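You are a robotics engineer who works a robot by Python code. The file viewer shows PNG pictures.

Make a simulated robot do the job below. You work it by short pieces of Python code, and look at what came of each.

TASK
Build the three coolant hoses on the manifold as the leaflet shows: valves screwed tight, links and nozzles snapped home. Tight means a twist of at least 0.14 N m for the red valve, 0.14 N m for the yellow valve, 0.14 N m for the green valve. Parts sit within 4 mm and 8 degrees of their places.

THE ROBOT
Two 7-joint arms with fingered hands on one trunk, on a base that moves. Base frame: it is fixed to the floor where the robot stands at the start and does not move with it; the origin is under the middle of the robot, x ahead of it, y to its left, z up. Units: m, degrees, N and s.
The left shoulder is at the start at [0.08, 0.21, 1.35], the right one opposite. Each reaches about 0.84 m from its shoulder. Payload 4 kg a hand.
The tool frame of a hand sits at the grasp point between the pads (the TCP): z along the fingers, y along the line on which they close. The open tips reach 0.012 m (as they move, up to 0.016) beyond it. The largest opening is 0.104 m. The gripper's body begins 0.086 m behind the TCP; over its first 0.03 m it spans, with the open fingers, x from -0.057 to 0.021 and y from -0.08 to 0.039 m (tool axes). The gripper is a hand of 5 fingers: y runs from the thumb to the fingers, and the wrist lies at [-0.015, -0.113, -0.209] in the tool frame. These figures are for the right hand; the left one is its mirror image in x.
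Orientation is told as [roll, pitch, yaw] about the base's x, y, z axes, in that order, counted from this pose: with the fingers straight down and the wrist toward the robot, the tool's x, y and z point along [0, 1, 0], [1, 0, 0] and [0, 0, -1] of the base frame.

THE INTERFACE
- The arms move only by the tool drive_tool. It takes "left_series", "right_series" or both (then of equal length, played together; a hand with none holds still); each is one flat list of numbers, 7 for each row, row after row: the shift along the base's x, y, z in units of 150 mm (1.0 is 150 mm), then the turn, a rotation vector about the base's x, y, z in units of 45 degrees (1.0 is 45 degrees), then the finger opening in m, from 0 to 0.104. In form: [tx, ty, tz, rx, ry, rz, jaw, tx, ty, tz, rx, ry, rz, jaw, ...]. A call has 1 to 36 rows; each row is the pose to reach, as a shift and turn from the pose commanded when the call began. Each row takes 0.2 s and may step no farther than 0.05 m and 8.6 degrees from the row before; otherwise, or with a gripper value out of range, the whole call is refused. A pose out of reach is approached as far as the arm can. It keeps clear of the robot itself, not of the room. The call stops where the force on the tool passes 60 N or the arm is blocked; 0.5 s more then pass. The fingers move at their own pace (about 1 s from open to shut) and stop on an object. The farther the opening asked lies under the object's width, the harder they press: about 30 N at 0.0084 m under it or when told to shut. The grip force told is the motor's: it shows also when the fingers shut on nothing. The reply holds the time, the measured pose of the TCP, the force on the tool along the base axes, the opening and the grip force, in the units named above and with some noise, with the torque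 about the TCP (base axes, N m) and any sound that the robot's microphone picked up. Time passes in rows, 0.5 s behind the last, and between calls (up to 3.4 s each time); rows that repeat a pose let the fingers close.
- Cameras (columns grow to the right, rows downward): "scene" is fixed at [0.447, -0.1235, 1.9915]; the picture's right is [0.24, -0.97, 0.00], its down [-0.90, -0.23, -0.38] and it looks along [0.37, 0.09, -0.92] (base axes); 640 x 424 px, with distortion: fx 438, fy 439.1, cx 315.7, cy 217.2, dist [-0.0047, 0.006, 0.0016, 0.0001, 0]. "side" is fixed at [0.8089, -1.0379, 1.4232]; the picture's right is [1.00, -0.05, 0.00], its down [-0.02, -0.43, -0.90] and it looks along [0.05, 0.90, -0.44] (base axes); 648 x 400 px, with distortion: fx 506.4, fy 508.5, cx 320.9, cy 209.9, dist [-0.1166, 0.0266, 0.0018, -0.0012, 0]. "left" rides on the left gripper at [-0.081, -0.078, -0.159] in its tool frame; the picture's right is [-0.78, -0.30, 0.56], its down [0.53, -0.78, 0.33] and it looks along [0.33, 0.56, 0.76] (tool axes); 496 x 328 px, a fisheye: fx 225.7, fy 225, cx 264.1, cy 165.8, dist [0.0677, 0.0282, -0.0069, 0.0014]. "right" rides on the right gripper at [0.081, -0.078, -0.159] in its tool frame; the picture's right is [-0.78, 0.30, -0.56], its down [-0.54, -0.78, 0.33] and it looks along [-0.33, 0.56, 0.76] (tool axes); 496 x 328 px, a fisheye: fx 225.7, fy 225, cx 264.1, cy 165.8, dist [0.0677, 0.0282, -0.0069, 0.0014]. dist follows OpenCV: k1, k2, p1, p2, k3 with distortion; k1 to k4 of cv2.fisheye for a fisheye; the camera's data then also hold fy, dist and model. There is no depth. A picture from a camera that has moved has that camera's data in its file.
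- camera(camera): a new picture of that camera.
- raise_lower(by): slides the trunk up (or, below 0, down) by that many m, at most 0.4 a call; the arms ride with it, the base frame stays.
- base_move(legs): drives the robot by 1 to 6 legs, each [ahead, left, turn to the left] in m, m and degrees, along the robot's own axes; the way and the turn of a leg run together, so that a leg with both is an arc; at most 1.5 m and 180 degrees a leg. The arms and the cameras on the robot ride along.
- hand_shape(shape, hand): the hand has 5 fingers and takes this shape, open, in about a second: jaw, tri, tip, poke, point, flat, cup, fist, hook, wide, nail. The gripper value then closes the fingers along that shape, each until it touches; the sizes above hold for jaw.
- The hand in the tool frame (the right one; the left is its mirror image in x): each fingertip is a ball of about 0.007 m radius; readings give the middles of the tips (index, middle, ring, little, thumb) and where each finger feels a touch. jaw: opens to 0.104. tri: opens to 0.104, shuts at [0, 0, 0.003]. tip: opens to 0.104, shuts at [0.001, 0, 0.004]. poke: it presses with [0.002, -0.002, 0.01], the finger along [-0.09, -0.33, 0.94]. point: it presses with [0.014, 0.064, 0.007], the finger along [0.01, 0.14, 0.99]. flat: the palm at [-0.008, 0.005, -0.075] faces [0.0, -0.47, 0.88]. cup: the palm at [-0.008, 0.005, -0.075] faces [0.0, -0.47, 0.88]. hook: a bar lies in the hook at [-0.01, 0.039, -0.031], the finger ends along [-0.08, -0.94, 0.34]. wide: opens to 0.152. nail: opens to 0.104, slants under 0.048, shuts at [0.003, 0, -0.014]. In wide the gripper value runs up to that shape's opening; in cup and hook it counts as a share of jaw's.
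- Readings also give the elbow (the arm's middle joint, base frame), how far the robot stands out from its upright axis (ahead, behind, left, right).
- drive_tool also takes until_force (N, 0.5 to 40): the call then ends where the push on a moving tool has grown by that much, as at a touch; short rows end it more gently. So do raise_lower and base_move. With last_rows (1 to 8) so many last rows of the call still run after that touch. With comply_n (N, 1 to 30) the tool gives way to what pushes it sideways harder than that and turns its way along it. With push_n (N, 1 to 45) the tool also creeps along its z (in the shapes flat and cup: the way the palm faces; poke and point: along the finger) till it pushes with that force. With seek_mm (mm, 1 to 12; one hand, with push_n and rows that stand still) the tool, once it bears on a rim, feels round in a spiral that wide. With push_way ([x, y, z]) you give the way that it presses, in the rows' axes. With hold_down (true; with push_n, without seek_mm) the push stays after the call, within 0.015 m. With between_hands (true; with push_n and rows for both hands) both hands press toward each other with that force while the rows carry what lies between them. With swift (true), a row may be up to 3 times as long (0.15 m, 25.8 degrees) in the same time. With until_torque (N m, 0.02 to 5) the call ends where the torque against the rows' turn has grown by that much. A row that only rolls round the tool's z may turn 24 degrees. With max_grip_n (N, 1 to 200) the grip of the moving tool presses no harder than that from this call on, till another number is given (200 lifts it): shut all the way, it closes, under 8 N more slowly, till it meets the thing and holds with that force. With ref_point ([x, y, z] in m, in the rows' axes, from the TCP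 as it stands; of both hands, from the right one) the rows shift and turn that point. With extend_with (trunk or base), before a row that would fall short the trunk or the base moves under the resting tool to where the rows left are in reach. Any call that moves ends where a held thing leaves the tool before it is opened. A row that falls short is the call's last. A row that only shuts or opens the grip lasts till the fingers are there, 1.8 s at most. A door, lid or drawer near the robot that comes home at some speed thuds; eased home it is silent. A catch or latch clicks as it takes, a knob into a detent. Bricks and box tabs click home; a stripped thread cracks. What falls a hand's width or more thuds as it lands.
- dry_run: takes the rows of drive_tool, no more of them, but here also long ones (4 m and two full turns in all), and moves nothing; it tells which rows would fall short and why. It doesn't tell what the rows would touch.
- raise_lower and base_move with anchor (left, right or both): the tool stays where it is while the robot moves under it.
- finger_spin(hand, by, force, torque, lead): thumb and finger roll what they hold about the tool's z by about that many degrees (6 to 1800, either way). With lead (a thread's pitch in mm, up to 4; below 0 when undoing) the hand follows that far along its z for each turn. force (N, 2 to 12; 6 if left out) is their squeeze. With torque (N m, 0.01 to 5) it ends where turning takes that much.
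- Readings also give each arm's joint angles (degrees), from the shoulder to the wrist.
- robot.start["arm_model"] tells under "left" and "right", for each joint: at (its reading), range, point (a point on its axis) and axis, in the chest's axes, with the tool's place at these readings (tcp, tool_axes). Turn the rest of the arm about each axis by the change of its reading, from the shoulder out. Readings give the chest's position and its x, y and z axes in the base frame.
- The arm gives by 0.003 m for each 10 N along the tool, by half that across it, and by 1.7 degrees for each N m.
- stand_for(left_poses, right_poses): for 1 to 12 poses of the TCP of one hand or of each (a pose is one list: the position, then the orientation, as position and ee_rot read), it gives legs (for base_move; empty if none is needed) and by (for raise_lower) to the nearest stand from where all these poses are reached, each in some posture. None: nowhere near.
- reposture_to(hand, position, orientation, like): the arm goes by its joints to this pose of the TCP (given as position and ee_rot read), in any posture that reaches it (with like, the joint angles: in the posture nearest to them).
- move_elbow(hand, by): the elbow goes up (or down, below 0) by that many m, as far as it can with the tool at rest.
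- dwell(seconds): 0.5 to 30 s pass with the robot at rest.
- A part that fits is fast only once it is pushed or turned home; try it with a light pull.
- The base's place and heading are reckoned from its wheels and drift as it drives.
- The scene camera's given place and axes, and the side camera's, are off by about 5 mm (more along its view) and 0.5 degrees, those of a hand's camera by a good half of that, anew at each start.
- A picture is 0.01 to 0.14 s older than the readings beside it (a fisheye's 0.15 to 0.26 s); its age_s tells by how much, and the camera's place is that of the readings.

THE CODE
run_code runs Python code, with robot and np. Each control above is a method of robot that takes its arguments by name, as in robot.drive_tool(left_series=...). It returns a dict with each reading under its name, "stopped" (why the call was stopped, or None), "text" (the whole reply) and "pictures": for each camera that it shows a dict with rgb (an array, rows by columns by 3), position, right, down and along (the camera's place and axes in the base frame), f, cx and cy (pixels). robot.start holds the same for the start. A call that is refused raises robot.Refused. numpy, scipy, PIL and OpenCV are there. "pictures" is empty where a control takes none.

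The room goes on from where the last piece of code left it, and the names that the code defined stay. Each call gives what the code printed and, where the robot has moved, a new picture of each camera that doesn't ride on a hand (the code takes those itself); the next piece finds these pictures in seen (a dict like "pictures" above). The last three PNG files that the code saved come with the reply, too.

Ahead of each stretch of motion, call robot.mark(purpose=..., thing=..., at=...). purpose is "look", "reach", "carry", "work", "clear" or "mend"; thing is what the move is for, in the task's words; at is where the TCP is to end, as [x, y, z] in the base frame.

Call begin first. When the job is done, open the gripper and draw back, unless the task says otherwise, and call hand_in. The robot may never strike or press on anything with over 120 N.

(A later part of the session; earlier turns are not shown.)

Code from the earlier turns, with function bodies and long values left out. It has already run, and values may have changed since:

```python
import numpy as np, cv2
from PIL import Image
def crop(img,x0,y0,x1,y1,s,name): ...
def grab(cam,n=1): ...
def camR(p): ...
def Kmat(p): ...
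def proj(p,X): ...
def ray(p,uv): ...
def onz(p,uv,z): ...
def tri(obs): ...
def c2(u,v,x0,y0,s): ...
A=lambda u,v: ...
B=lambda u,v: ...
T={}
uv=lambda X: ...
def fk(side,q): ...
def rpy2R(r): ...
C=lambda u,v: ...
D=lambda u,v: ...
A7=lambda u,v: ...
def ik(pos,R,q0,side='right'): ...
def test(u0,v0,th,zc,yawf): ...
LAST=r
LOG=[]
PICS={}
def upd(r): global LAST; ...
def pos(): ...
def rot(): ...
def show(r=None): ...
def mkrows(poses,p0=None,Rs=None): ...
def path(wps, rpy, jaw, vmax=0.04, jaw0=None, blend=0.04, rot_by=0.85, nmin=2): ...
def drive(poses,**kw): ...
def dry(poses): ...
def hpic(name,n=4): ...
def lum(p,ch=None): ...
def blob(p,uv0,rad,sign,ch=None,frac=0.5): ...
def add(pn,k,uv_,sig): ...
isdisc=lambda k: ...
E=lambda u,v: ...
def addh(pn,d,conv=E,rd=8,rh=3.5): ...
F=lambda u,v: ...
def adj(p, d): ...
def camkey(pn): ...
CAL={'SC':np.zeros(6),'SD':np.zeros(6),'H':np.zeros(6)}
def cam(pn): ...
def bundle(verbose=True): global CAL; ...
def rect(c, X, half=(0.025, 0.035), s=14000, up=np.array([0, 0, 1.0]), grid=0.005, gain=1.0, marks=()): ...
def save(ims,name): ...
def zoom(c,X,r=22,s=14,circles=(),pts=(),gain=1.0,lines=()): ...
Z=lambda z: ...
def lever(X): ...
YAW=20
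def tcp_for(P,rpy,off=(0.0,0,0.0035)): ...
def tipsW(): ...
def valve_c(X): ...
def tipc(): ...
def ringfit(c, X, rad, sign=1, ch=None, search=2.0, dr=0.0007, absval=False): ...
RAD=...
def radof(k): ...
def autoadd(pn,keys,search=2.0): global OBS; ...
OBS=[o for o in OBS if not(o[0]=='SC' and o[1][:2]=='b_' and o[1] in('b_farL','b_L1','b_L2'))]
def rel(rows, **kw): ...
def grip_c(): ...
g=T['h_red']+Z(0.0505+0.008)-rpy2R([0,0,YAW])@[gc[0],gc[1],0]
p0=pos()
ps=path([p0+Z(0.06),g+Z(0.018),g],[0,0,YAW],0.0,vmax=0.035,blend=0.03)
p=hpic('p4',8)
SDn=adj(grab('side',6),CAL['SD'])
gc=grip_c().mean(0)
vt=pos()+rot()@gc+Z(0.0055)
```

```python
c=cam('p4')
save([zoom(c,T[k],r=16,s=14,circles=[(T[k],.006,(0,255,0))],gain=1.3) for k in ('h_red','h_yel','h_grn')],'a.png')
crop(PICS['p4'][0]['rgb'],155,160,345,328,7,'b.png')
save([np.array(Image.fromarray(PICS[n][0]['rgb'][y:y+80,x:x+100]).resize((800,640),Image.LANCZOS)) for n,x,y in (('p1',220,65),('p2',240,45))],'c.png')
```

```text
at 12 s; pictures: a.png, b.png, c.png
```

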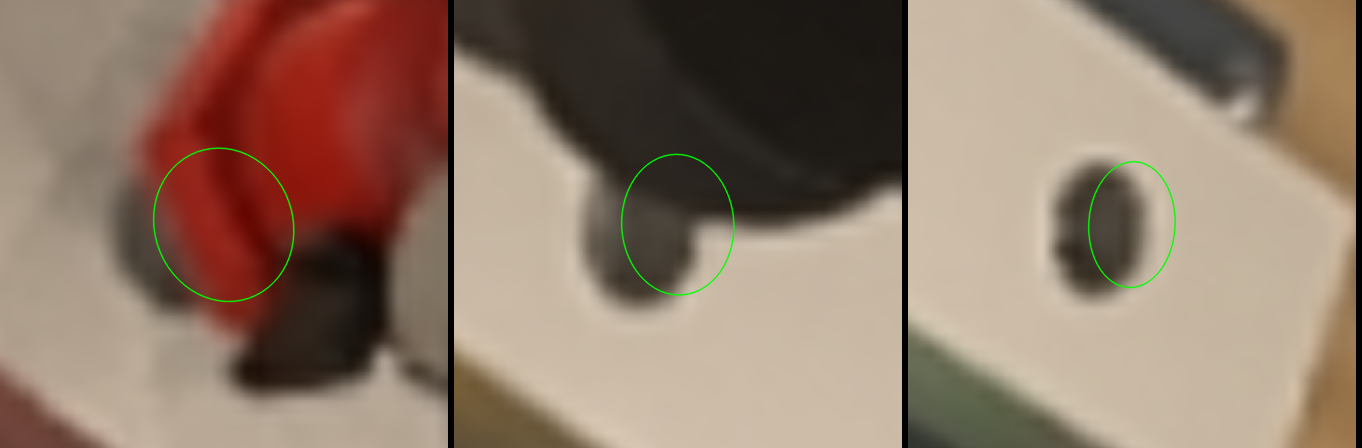

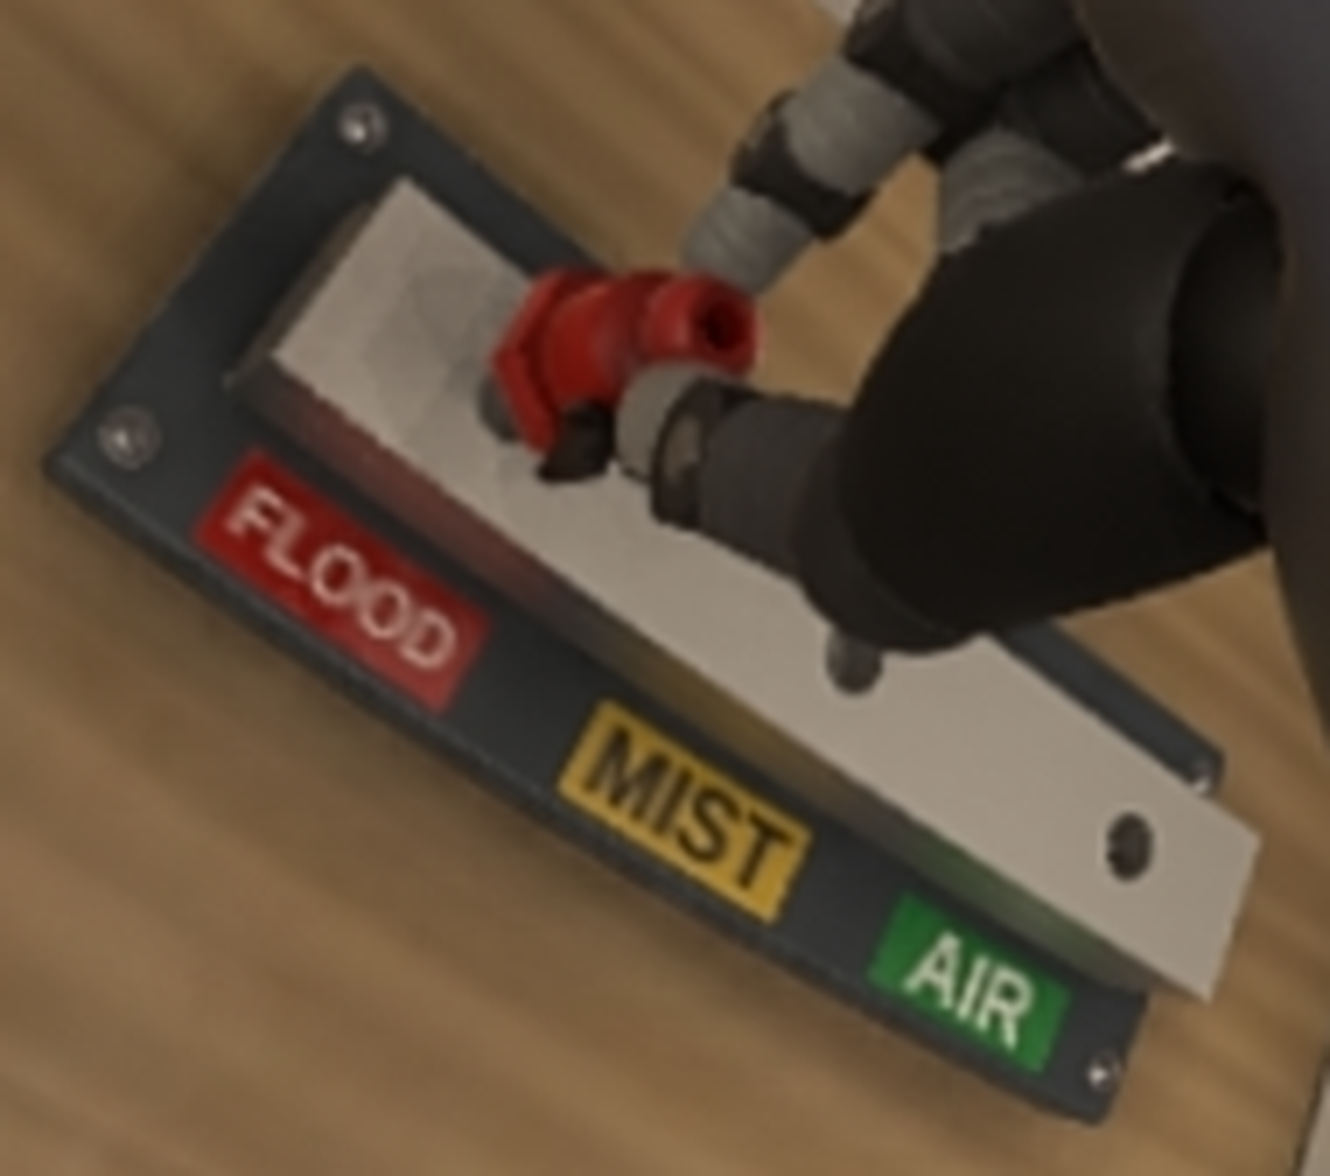

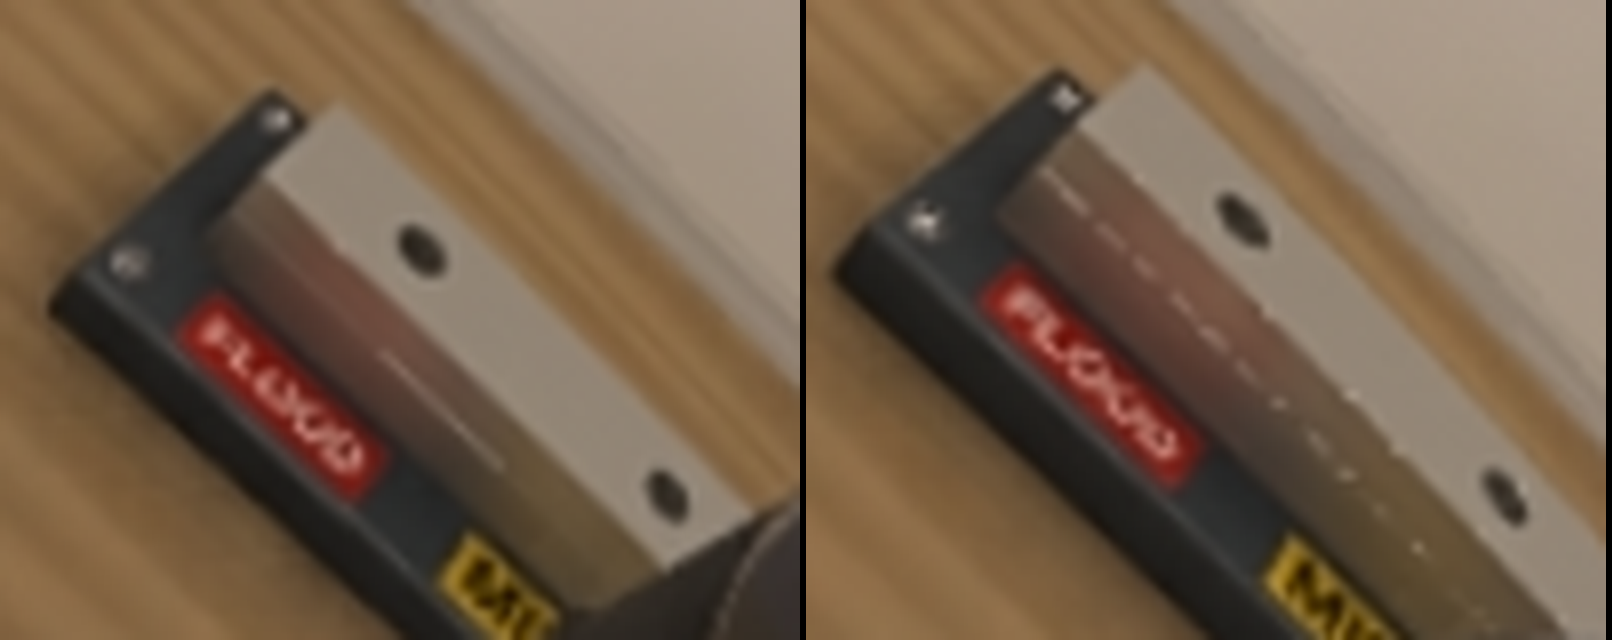

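```python
c=cam('p4')
sh=np.array([-38,9])/14
add('p4','h_red',proj(c,T['h_red'])[0]+np.array([-40,8])/14,0.4)
add('p4','h_yel',proj(c,T['h_yel'])[0]+np.array([-38,11])/14,0.3)
autoadd('p4',['h_grn'],search=4)
G=lambda u,v:c2(u,v,155,160,7); G1=lambda u,v:c2(u,v,220,65,8); G2=lambda u,v:c2(u-806,v,240,45,8)
for k,(a,b,d) in {'mFL':((405,174),(340,101),(1146,61)),'mNL':((271,355),(263,173),(1077,127)),'sFL':((363,126),(279,119),(1067,98)),'sNL':((129,437),(129,263),(928,220)),
   'lab1':((253,449),(217,290),(1015,262)),'lab2':((192,533),(176,338),(975,298)),'lab3':((441,715),(358,506),(1175,491)),'lab4':((492,626),(390,458),(1205,452))}.items():
    add('p4',k,G(*a),0.35); add('p1',k,G1(*b),0.35); add('p2',k,G2(*d),0.35)
    T[k]=tri([(c,G(*a)),(cam('p1'),G1(*b))])[0]
add('p4','trayFL',E(22,749),0.6); add('p2','trayFL',E(393,181),0.5)
bundle()
```

```text
rms 0.5061447358483583
SC [ 4.7807 -8.0374 -1.1749] [-0.1585 -0.0647 -0.4765]
SD [ 8.8776 -4.0198  9.8676] [-0.0619 -0.8012 -0.3399]
H [ 2.0555  0.272  -2.9049] [-0.2026 -0.1785 -0.4526]
tip p1 0 [ 0.1933 -0.1491]
tip SD1 0 [0.1998 0.0041]
tip SD1 4 [-0.5217 -0.014 ]
b_L1 [0.7274 0.2378 0.898 ] [0.7613 0.078 ] [0.8 0.7 0.9]
b_L2 [0.7697 0.1788 0.898 ] [0.7901 0.0114] [0.7 0.6 0.9]
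b_R1 [ 0.8949 -0.1333  0.898 ] [ 0.8462 -0.3202] [1.6 1.7 0.9]
b_R2 [ 0.9486 -0.1584  0.898 ] [ 0.8934 -0.356 ] [1.4 1.6 0.9]
b_farL [0.9235 0.2119 0.898 ] [0.9474 0.0111] [0.8 0.6 0.9]
b_front [ 0.714  -0.0599  0.898 ] [ 0.6851 -0.2101] [1.4 1.6 0.9]
b_mid [0.766  0.0101 0.898 ] [ 0.7507 -0.1526] [1.6 1.6 0.9]
cone [ 0.7594 -0.0649  0.9052] [ 0.7284 -0.2246] [1.1 1.3 1.5]
d1 [0.7027 0.1926 0.876 ] [0.7275 0.0391] [0.7 0.7 0.8]
flare [ 0.9395 -0.0605  0.9047] [ 0.9053 -0.2584] [0.8 0.9 1. ]
g1 [0.671  0.1482 0.8987] [0.6871 0.0024] [0.7 0.8 0.9]
g2 [0.8406 0.1501 0.8986] [ 0.8533 -0.0316] [0.6 0.5 0.8]
g3 [ 0.8129 -0.003   0.8986] [ 0.7937 -0.1754] [1.  1.2 0.9]
g4 [0.8989 0.0185 0.8986] [ 0.8824 -0.1727] [0.7 0.6 0.8]
g5 [0.9533 0.0374 0.8987] [ 0.9395 -0.1657] [0.8 0.7 0.8]
g6 [ 0.7654 -0.1725  0.8987] [ 0.7113 -0.331 ] [1.1 1.3 0.9]
g7 [ 0.8434 -0.1777  0.8986] [ 0.7865 -0.3527] [1.2 1.2 0.9]
h_grn [1.14   0.0381 0.9073] [ 1.1222 -0.2047] [0.8 0.8 0.8]
h_red [1.1103 0.1839 0.9074] [ 1.124  -0.0558] [0.8 0.6 0.8]
h_yel [1.1252 0.1106 0.9074] [ 1.123  -0.1306] [0.8 0.6 0.8]
lab1 [1.0824 0.2036 0.8804] [ 1.101  -0.0307] [0.9 0.6 1.2]
lab2 [1.0662 0.2004 0.8794] [ 1.0845 -0.0304] [0.9 0.6 1.1]
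lab3 [1.0753 0.1508 0.8804] [ 1.0828 -0.0808] [0.9 0.7 1.1]
lab4 [1.0926 0.154  0.8794] [ 1.1004 -0.0813] [0.9 0.7 1.1]
mFL [1.1217 0.2215 0.907 ] [ 1.1432 -0.0216] [1.  0.7 1.2]
mNL [1.0862 0.2143 0.9071] [ 1.107 -0.021] [0.9 0.6 1.1]
needle [0.8023 0.2096 0.9223] [0.8285 0.0346] [0.7 0.7 1.2]
sFL [1.1348 0.2316 0.88  ] [ 1.1581 -0.0145] [1.2 0.7 1.3]
sNL [1.0686 0.218  0.8804] [ 1.0906 -0.0137] [0.9 0.6 1.1]
trayFL [0.9232 0.3031 0.8703] [0.9665 0.1003] [0.9 0.7 0.9]
trayFR [ 1.0278 -0.1624  0.8703] [ 0.97   -0.3767] [1.2 1.3 0.9]
trayNL [0.6325 0.2359 0.8703] [0.6682 0.0963] [0.9 0.9 0.9]
trayNR [ 0.7384 -0.2278  0.8703] [ 0.6732 -0.3793] [1.2 1.4 0.9]
vg [0.8889 0.163  0.9215] [ 0.9032 -0.0293] [0.7 0.5 0.9]
vr [0.9043 0.0951 0.9214] [ 0.9039 -0.099 ] [0.7 0.5 0.9]
vy [0.8734 0.2312 0.9213] [0.9026 0.0406] [0.7 0.6 0.9]
at 12 s; pictures: none, as the robot has not moved
```

```python
def hexl(Cc,a0,rad=0.0138): 
    t=np.radians(a0+np.arange(7)*60); return Cc+rad*np.c_[np.cos(t),np.sin(t),0*t]
gc=grip_c().mean(0); vt=pos()+rot()@gc+Z(0.0055); print(vt,T['h_red'],vt-T['h_red'])
cs=valve_c(vt)[:3]+[(vt+Z(-0.044),.005,(255,255,0)),(T['h_red'],.006,(0,255,0))]
ln=[hexl(vt+Z(-0.038),12.25),hexl(vt+Z(-0.032),12.25)]
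save([zoom(cam('p4'),vt+Z(-0.025),r=30,s=13,circles=cs+tipc(),lines=ln,gain=1.4),zoom(cam('SD4'),vt+Z(-0.025),r=18,s=22,circles=cs+tipc(),lines=ln,gain=1.4)],'a.png')
vt0=T['vr']
save([zoom(cam(n),T[k]+Z(-0.02),r=25,s=10,circles=valve_c(T[k])[:3],lines=[hexl(T[k]+Z(-0.038),12.25),hexl(T[k]+Z(-0.032),12.25)],gain=1.4) for n,k in (('p2','vr'),('p2','vg'),('p2','vy'))],'b.png')
```

```text
[1.111  0.185  0.9667] [1.1103 0.1839 0.9074] [0.0007 0.001  0.0593]
at 12 s; pictures: a.png, b.png
```

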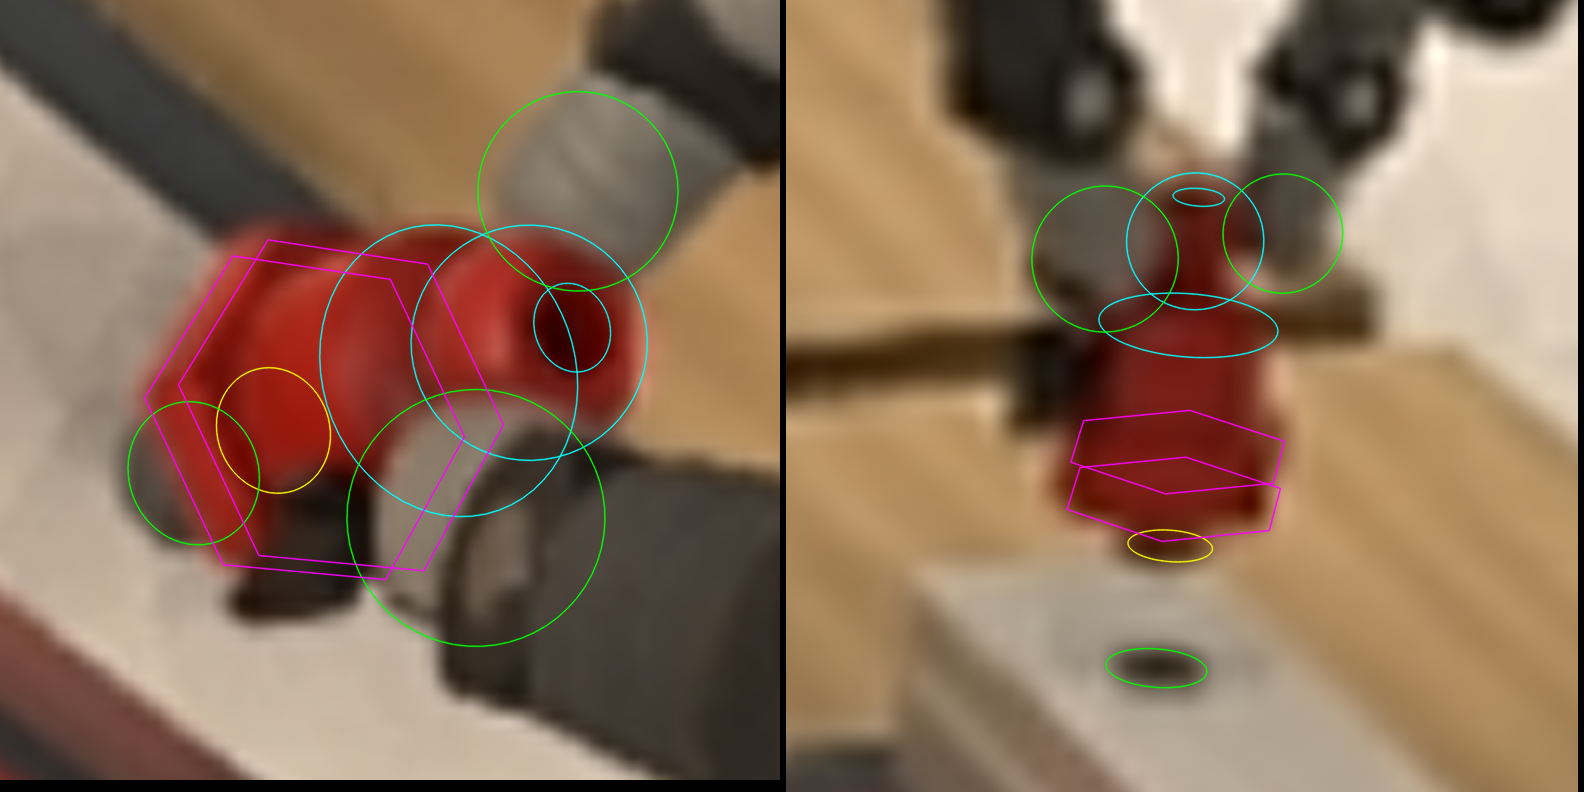

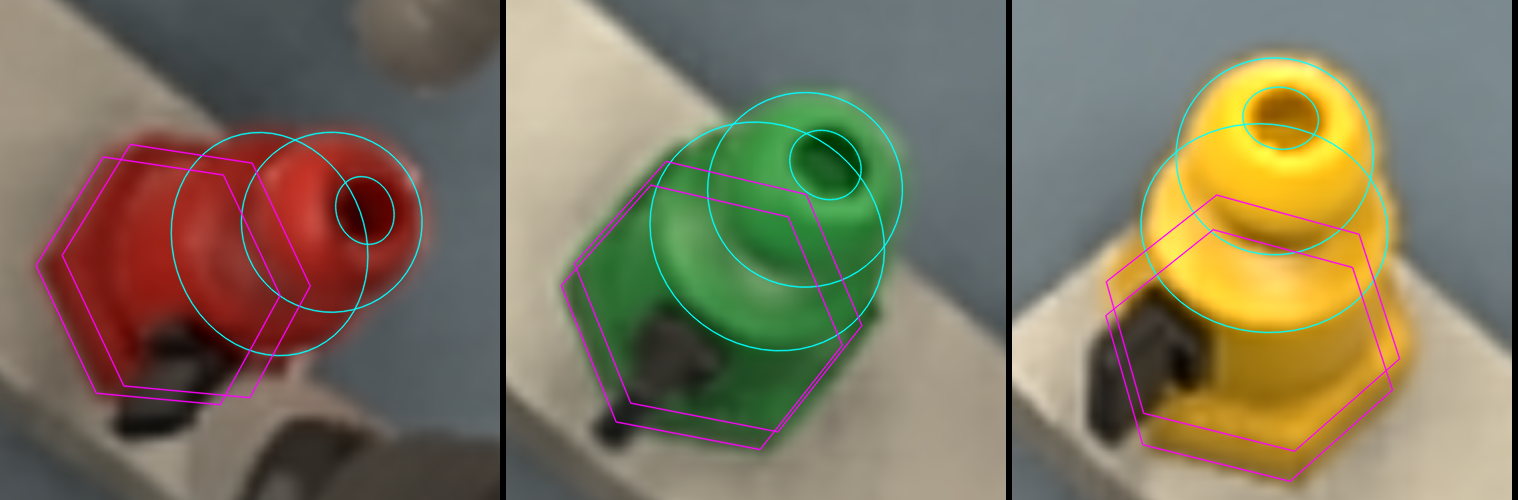

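```python
d=np.array([-0.0005,-0.0015,0])
r=rel([(d*0.7+Z(-0.004),0),(d+Z(-0.009),0),(d+Z(-0.012),0)]); show()
def vview(name,hk):
    p=hpic(name,8); PICS['SD'+name]=(grab('side',6),PICS[name][1])
    gc=grip_c(); gc=gc.mean(0) if len(gc)==2 else np.array([0.0015,-0.0015,0.0035]); vt=pos()+rot()@gc+Z(0.0055); print('valve top',vt,'rel hole',vt-T[hk])
    cs=valve_c(vt)[:3]+[(vt+Z(-0.045),.005,(255,255,0)),(T[hk],.006,(0,255,0))]
    ln=[hexl(vt+Z(-0.038),12.25),hexl(vt+Z(-0.032),12.25)]
    save([zoom(cam(name),vt+Z(-0.025),r=39,s=10,circles=cs,lines=ln,gain=1.4),zoom(cam('SD'+name),vt+Z(-0.025),r=18,s=22,circles=cs,lines=ln,gain=1.4)],'a.png')
vview('p5','h_red')
```

```text
time: 13.1
right_position: [1.1127, 0.1821, 0.9536]
right_ee_rot: [0.1, -0.2, 20.2]
right_force: [0.3, -1.4, -1.7]
right_moment: [-0.03, -0.01, 0.0]
right_grip_width: 0.0096
right_grasp_force: 11.6
right_shape: tip
right_fingertips: [[0.0019, 0.0108, 0.0043], [-0.009, -0.0028, -0.0582], [-0.0249, -0.0051, -0.0655], [-0.0371, -0.0043, -0.0705], [0.0008, -0.0145, 0.0035]]
right_touch: [[0.002, 0.0061, 0.0047], -, -, -, [0.0009, -0.0087, 0.0027]]
right_joint angles: [20.5, 47.2, -4.4, 45.5, 3.9, -55.2, -0.9]
right_elbow: [0.7252, 0.0285, 1.1304]
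right joints allow a turn about the tool's z of: [60.0, -50.0]
valve top [1.111  0.183  0.9554] rel hole [ 0.0007 -0.0009  0.048 ]
at 13 s; pictures: scene, side, a.png
```

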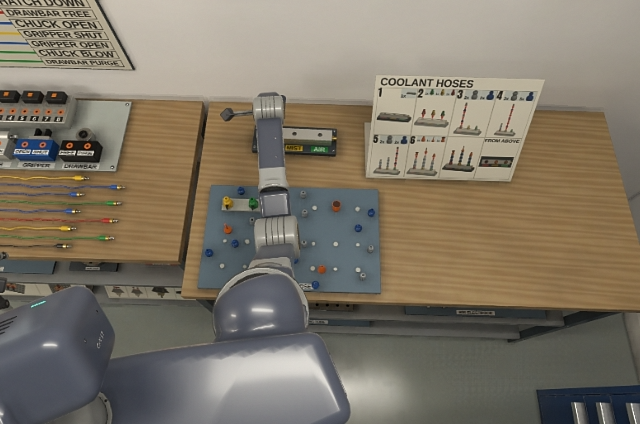

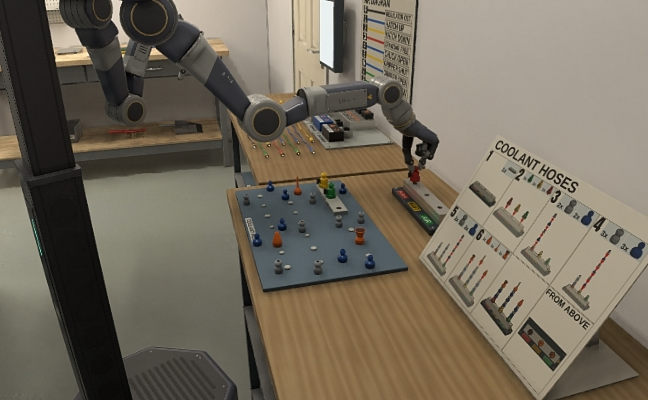

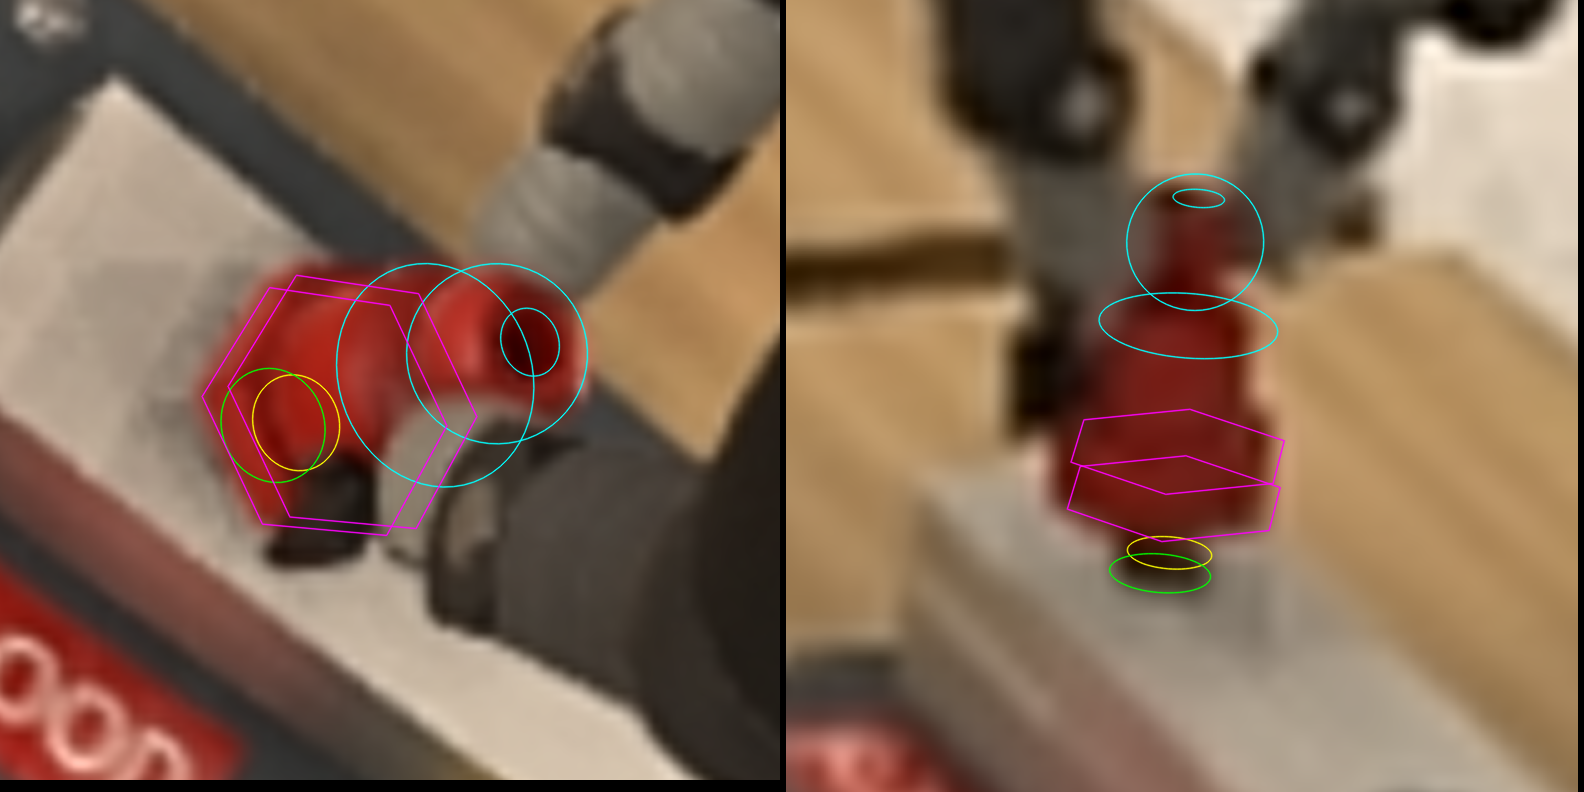

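```python
r=rel([(Z(-0.002*i),0) for i in range(1,7)],until_force=3); show()
vview('p6','h_red')
```

```text
time: 14.5
right_position: [1.1141, 0.1819, 0.948]
right_ee_rot: [0.1, -0.2, 20.2]
right_force: [2.9, -0.1, -1.9]
right_moment: [0.01, -0.05, 0.02]
right_grip_width: 0.0098
right_grasp_force: 12.2
right_shape: tip
right_fingertips: [[0.0018, 0.0119, 0.0036], [-0.009, -0.0028, -0.0582], [-0.0249, -0.0051, -0.0655], [-0.0371, -0.0043, -0.0705], [0.0013, -0.0126, 0.0036]]
right_touch: [[0.0021, 0.0076, 0.0037], -, -, -, [0.0017, -0.0076, 0.0031]]
right_joint angles: [20.5, 47.0, -4.4, 44.8, 3.9, -54.3, -0.9]
right_elbow: [0.7252, 0.0285, 1.1304]
right joints allow a turn about the tool's z of: [60.0, -50.0]
stopped in row 5 (right hand): the force on the tool changed by as much as was asked; the commanded pose now lies on the row's line, as far along as the tool got
STOPPED stopped in row 5 (right hand): the force on the tool changed by as much as was asked; the commanded pose now lies on the row's line, as far along as the tool got
valve top [1.1135 0.1837 0.9501] rel hole [ 0.0032 -0.0002  0.0427]
at 14 s; pictures: scene, side, a.png
```

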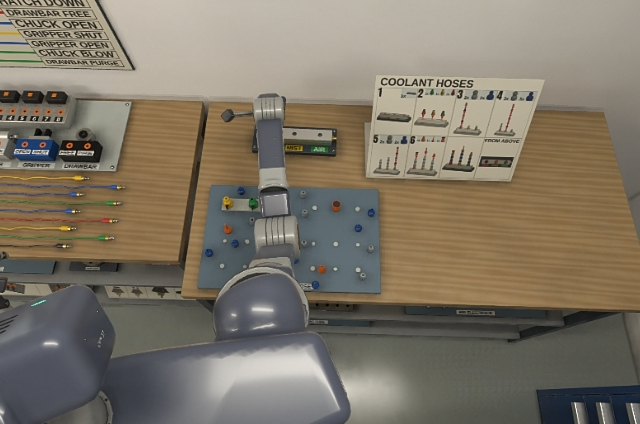

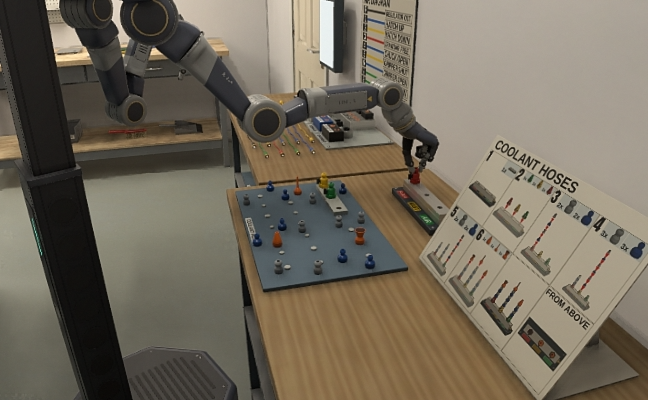

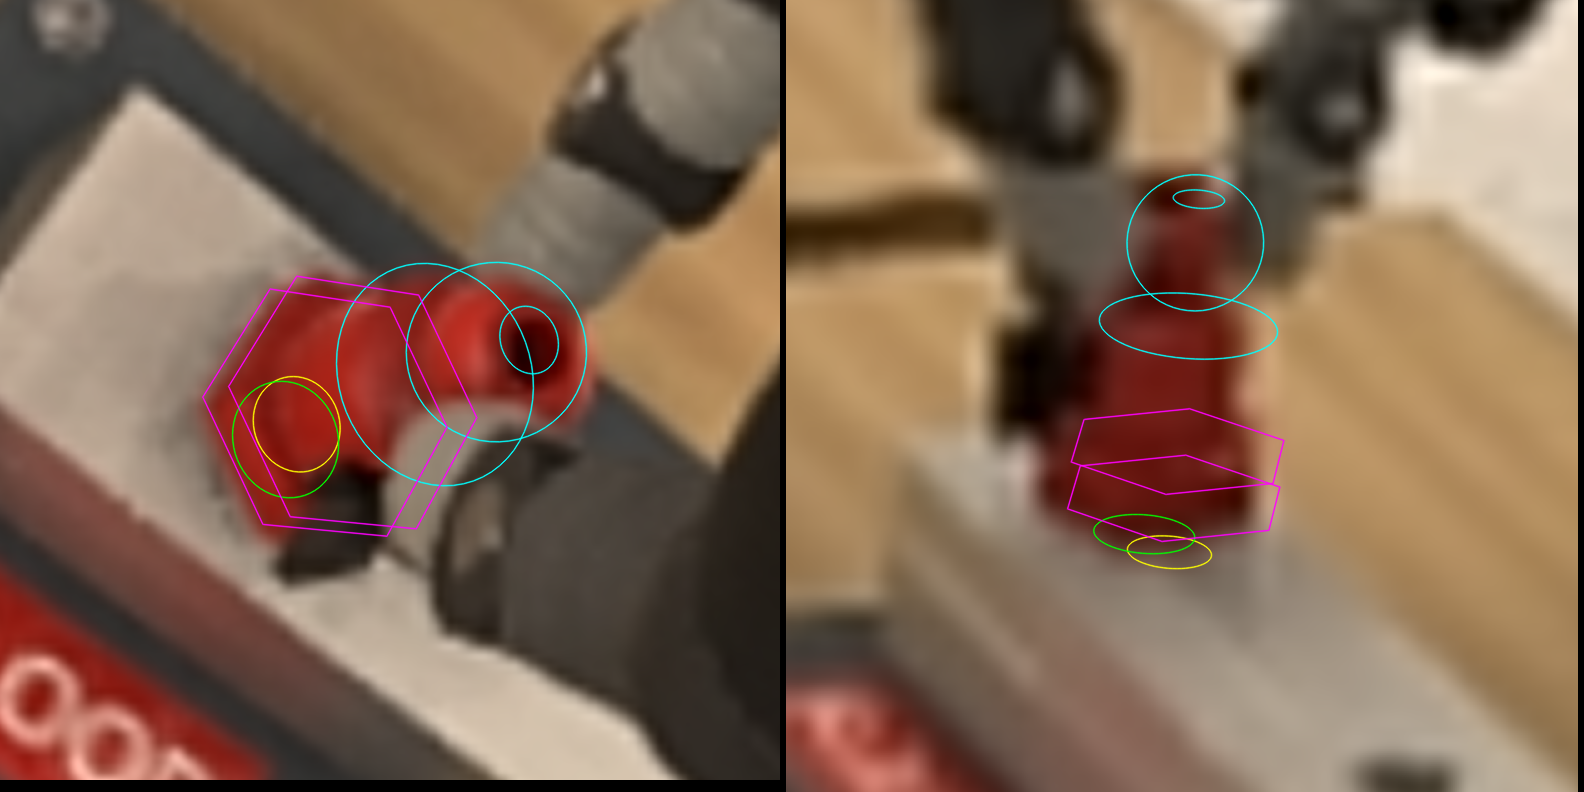

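```python
def planeimg(c,X,half=0.008,res=0.00025):
    g=np.arange(-half,half+1e-9,res); AA,BB=np.meshgrid(g,g)
    Pn=np.array(X)+np.stack([AA,BB,0*AA],-1)
    q=proj(c,Pn.reshape(-1,3)).reshape(AA.shape+(2,)).astype(np.float32)
    return cv2.remap(c['rgbf'].astype(np.float32),q[...,0],q[...,1],cv2.INTER_CUBIC)
def match(cref,c,X,half=0.006,srch=0.005,res=0.00025):
    a=planeimg(cref,X,half,res); b=planeimg(c,X,half+srch,res)
    m=cv2.matchTemplate(b,a,cv2.TM_CCOEFF_NORMED); iy,ix=np.unravel_index(np.argmax(m),m.shape); s=m[iy,ix]
    if not(0<ix<m.shape[1]-1 and 0<iy<m.shape[0]-1): return np.zeros(3),0
    fx=0.5*(m[iy,ix-1]-m[iy,ix+1])/(m[iy,ix-1]-2*s+m[iy,ix+1]); fy=0.5*(m[iy-1,ix]-m[iy+1,ix])/(m[iy-1,ix]-2*s+m[iy+1,ix])
    n=(m.shape[0]-1)/2
    return np.array([(ix+fx-n)*res,(iy+fy-n)*res,0]),s
for n in ('p5','p6'):
    for k in ('mFL','mNL','sFL','sNL','lab1','lab2','lab3','lab4','h_grn'):
        d,s=match(cam('p4'),cam(n),T[k]); print(n,k,np.round(d*1000,2),round(s,3))
for l in LOG: print(l['time'],l['right_position'],l['right_force'],l['right_moment'],l['right_elbow'],l['chest position'],l['chest axes'][2])
```

```text
p5 mFL [2.09 0.55 0.  ] 0.991
p5 mNL [ 1.75 -0.06  0.  ] 0.996
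p5 sFL [1.72 0.28 0.  ] 0.867
p5 sNL [1.12 0.04 0.  ] 0.953
p5 lab1 [ 1.39 -0.29  0.  ] 0.993
p5 lab2 [ 1.27 -0.5   0.  ] 0.987
p5 lab3 [ 1.22 -0.84  0.  ] 0.992
p5 lab4 [ 1.48 -0.77  0.  ] 0.991
p5 h_grn [ 2.48 -2.76  0.  ] 0.987
p6 mFL [ 3.38 -0.97  0.  ] 0.995
p6 mNL [ 2.83 -1.14  0.  ] 0.994
p6 sFL [ 3.42 -0.55  0.  ] 0.896
p6 sNL [ 2.35 -0.76  0.  ] 0.859
p6 lab1 [ 2.69 -1.21  0.  ] 0.977
p6 lab2 [ 2.12 -1.35  0.  ] 0.971
p6 lab3 [ 2.3  -2.04  0.  ] 0.991
p6 lab4 [ 2.64 -2.2   0.  ] 0.989
p6 h_grn [ 3.39 -4.25  0.  ] 0.975
4.0 [0.8094, 0.2373, 1.1259] [0.1, -0.7, 0.0] [-0.03, 0.0, 0.01] [0.6432, 0.0301, 1.0783] [0.3396, 0.0945, 1.3496] [0.0014, 0.0013, 1.0]
6.6 [0.9089, 0.0991, 0.9798] [-0.5, -0.6, 0.8] [0.0, -0.01, 0.0] [0.5531, -0.0264, 1.0473] [0.3397, 0.0941, 1.3496] [0.0015, 0.0011, 1.0]
7.9 [0.9049, 0.0943, 0.9196] [0.6, 0.1, -0.2] [0.0, -0.03, 0.01] [0.5226, -0.0331, 1.0478] [0.3396, 0.0941, 1.3496] [0.0014, 0.001, 1.0]
9.4 [0.9049, 0.0944, 0.9197] [0.6, -0.6, -0.1] [0.0, -0.01, 0.0] [0.5226, -0.0331, 1.0478] [0.3397, 0.0941, 1.3496] [0.0015, 0.0011, 1.0]
12.0 [1.113, 0.1839, 0.9646] [1.1, 1.2, 0.2] [-0.01, -0.01, 0.02] [0.7269, 0.0265, 1.1339] [0.3411, 0.0935, 1.3493] [0.0022, 0.0013, 1.0]
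13.1 [1.1127, 0.1821, 0.9536] [0.3, -1.4, -1.7] [-0.03, -0.01, 0.0] [0.7252, 0.0285, 1.1304] [0.3412, 0.0936, 1.3493] [0.0023, 0.0014, 1.0]
14.5 [1.1141, 0.1819, 0.948] [2.9, -0.1, -1.9] [0.01, -0.05, 0.02] [0.7252, 0.0285, 1.1304] [0.3422, 0.0936, 1.3504] [0.0029, 0.0014, 1.0]
at 14 s; pictures: none, as the robot has not moved
```

```python
for n in ('p0','p1','p2','p3','p4','p5','p6'):
    p,s=PICS[n]; R=rpy2R(s['rot']); print(n,(p['position']-s['pos'])@R, camR(p)[2]@R,p['age_s'])
robot.mark(purpose="work",thing="red valve",at=[float(x) for x in pos()])
r=upd(robot.dwell(seconds=1.0)); show(); print(r['chest position'],r['chest axes'][2])
vview('p7','h_red')
for n in ('p7',):
    for k in ('mFL','mNL','sFL','sNL','lab1','lab2','lab3','lab4','h_grn'):
        d,s=match(cam('p4'),cam(n),T[k]); print(n,k,np.round(d*1000,2),round(s,3))
```

```text
p0 [ 0.0802 -0.0801 -0.1611] [-0.3342  0.5561  0.761 ] 0.19
p1 [ 0.0804 -0.0775 -0.1595] [-0.3329  0.5576  0.7604] 0.187
p2 [ 0.0812 -0.0779 -0.1604] [-0.3368  0.5543  0.7611] 0.178
p3 [ 0.0812 -0.078  -0.1604] [-0.337   0.5547  0.7607] 0.182
p4 [ 0.0809 -0.078  -0.1604] [-0.3332  0.5552  0.7621] 0.19
p5 [ 0.0813 -0.078  -0.1608] [-0.3344  0.5545  0.762 ] 0.176
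p6 [ 0.0807 -0.0785 -0.1614] [-0.335   0.555   0.7614] 0.19
time: 15.5
right_position: [1.1141, 0.182, 0.948]
right_ee_rot: [0.1, -0.2, 20.2]
right_force: [2.0, -0.8, -2.2]
right_mean force: [2.13, -0.04, -1.85]
right_moment: [0.03, 0.01, 0.01]
right_grip_width: 0.0098
right_grasp_force: 12.8
right_shape: tip
right_fingertips: [[0.0018, 0.0119, 0.0036], [-0.009, -0.0028, -0.0582], [-0.0249, -0.0051, -0.0655], [-0.0371, -0.0043, -0.0705], [0.0013, -0.0126, 0.0036]]
right_touch: [[0.0021, 0.0082, 0.0038], -, -, -, [0.0021, -0.0068, 0.003]]
right_joint angles: [20.5, 47.0, -4.4, 44.8, 3.9, -54.3, -0.9]
right_elbow: [0.7252, 0.0285, 1.1304]
[0.3422, 0.0936, 1.3504] [0.0029, 0.0014, 1.0]
valve top [1.114  0.1842 0.9501] rel hole [0.0038 0.0003 0.0427]
p7 mFL [ 3.43 -0.95  0.  ] 0.995
p7 mNL [ 2.95 -1.1   0.  ] 0.994
p7 sFL [ 3.54 -0.63  0.  ] 0.876
p7 sNL [ 2.42 -0.76  0.  ] 0.854
p7 lab1 [ 2.74 -1.19  0.  ] 0.976
p7 lab2 [ 2.19 -1.34  0.  ] 0.971
p7 lab3 [ 2.35 -2.    0.  ] 0.991
p7 lab4 [ 2.67 -2.16  0.  ] 0.989
p7 h_grn [ 3.37 -4.22  0.  ] 0.972
at 15 s; pictures: scene, side, a.png
```

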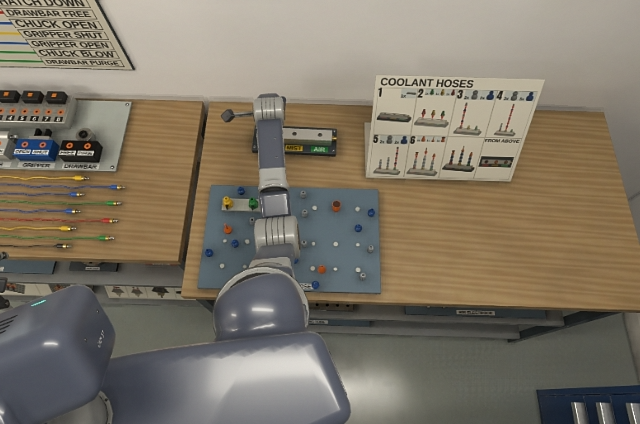

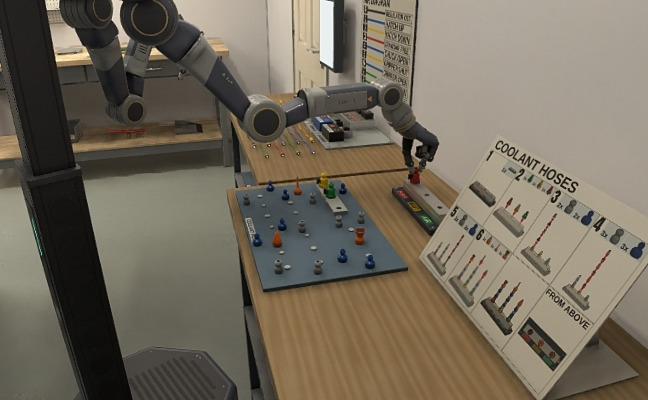

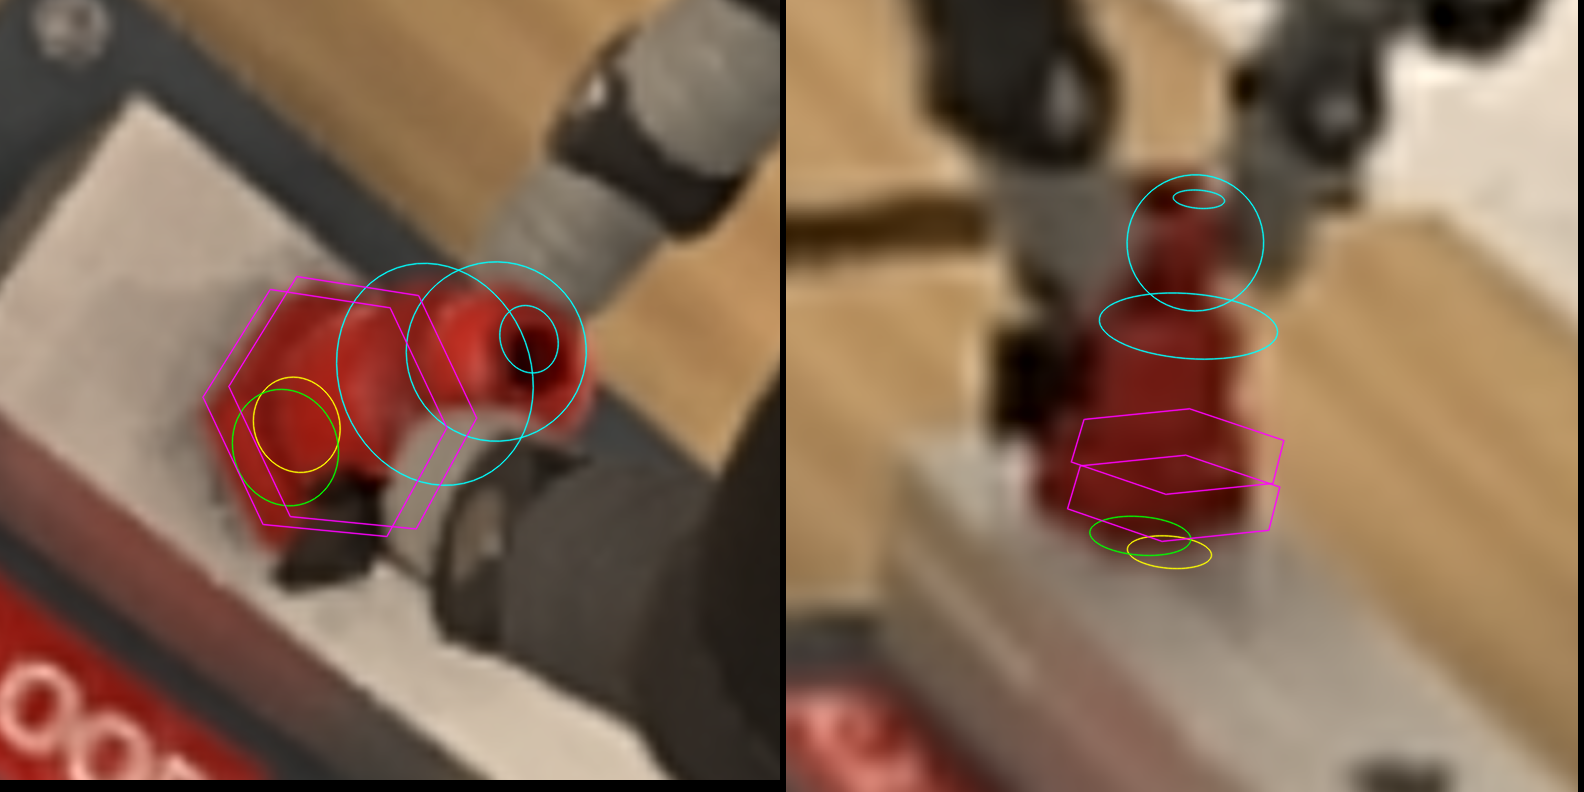

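```python
r=rel([((0.0008,0.0002,0),0)]*4,push_n=3); show()
vview('p8','h_red')
```

```text
time: 16.4
right_position: [1.1138, 0.1822, 0.9488]
right_ee_rot: [0.1, -0.3, 20.1]
right_force: [-0.6, 0.3, 3.7]
right_mean force: [0.37, -0.73, 2.45]
right_moment: [0.03, 0.01, 0.02]
right_grip_width: 0.0105
right_grasp_force: 11.9
right_shape: tip
right_fingertips: [[0.0018, 0.0105, 0.0043], [-0.009, -0.0028, -0.0582], [-0.0249, -0.0051, -0.0655], [-0.0371, -0.0043, -0.0705], [0.0013, -0.0126, 0.0036]]
right_touch: [[0.0022, 0.0079, 0.0038], -, -, -, [0.0023, -0.0081, 0.0031]]
right_joint angles: [20.4, 47.4, -4.4, 43.7, 4.0, -53.5, -1.0]
right_elbow: [0.7249, 0.0283, 1.1324]
right joints allow a turn about the tool's z of: [60.0, -50.0]
valve top [1.1129 0.1843 0.9509] rel hole [0.0027 0.0004 0.0435]
at 16 s; pictures: scene, side, a.png
```

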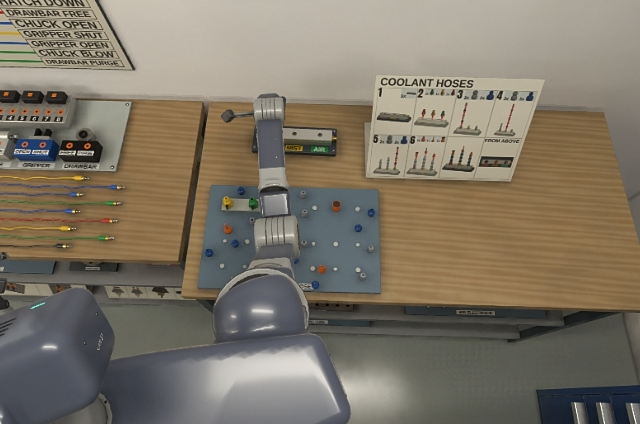

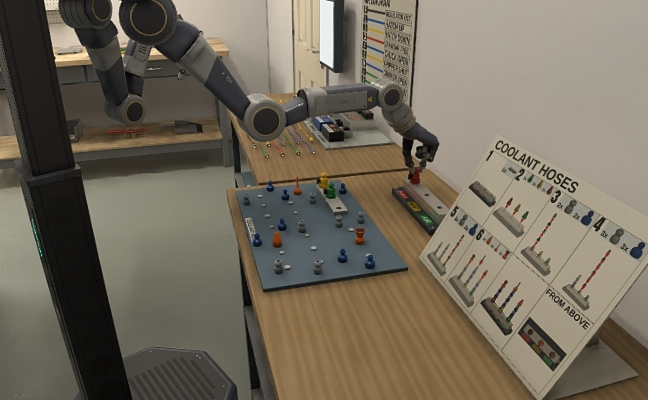

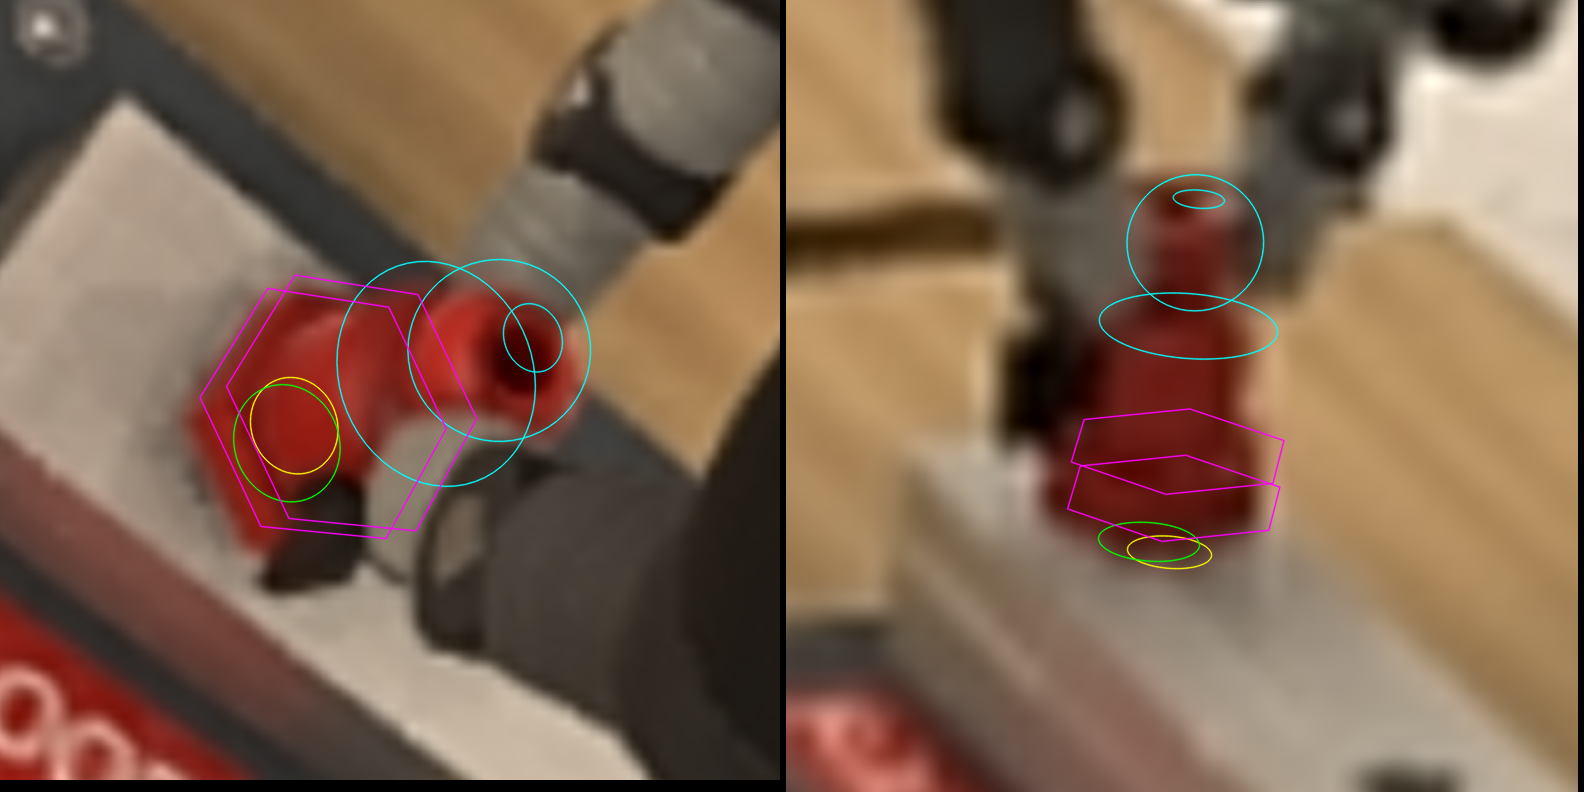

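```python
r=upd(robot.finger_spin(hand='right',by=360,lead=1.5,torque=0.18,force=8)); show()
vview('p9','h_red')
```

```text
time: 38.9
right_position: [1.1132, 0.1839, 0.9442]
right_ee_rot: [-0.2, 0.0, 19.8]
right_force: [0.4, 0.5, -0.2]
right_moment: [-0.03, 0.01, -0.04]
right_grip_width: 0.0176
right_grasp_force: 0.0
right_shape: tip
right_fingertips: [[0.0047, 0.0151, 0.0044], [-0.0099, -0.0028, -0.0504], [-0.0256, -0.0062, -0.0588], [-0.0355, -0.0062, -0.0659], [-0.0031, -0.0175, 0.0027]]
right_joint angles: [20.3, 47.3, -4.5, 43.5, 3.3, -53.4, -0.3]
right_elbow: [0.7249, 0.0283, 1.1324]
fingers rolled: 360.0
strokes: 11
Traceback (most recent call last):
  File "code25", line 3, in <module>
    vview('p9','h_red')
    ~~~~~^^^^^^^^^^^^^^
  File "code20", line 6, in vview
    gc=grip_c(); gc=gc.mean(0) if len(gc)==2 else np.array([0.0015,-0.0015,0.0035]); vt=pos()+rot()@gc+Z(0.0055); print('valve top',vt,'rel hole',vt-T[hk])
  File "code16", line 3, in grip_c
    t=[x for x in LAST['right_touch'] if isinstance(x,(list,tuple,np.ndarray))]
                  ~~~~^^^^^^^^^^^^^^^
KeyError: 'right_touch'
at 39 s; pictures: scene, side
```

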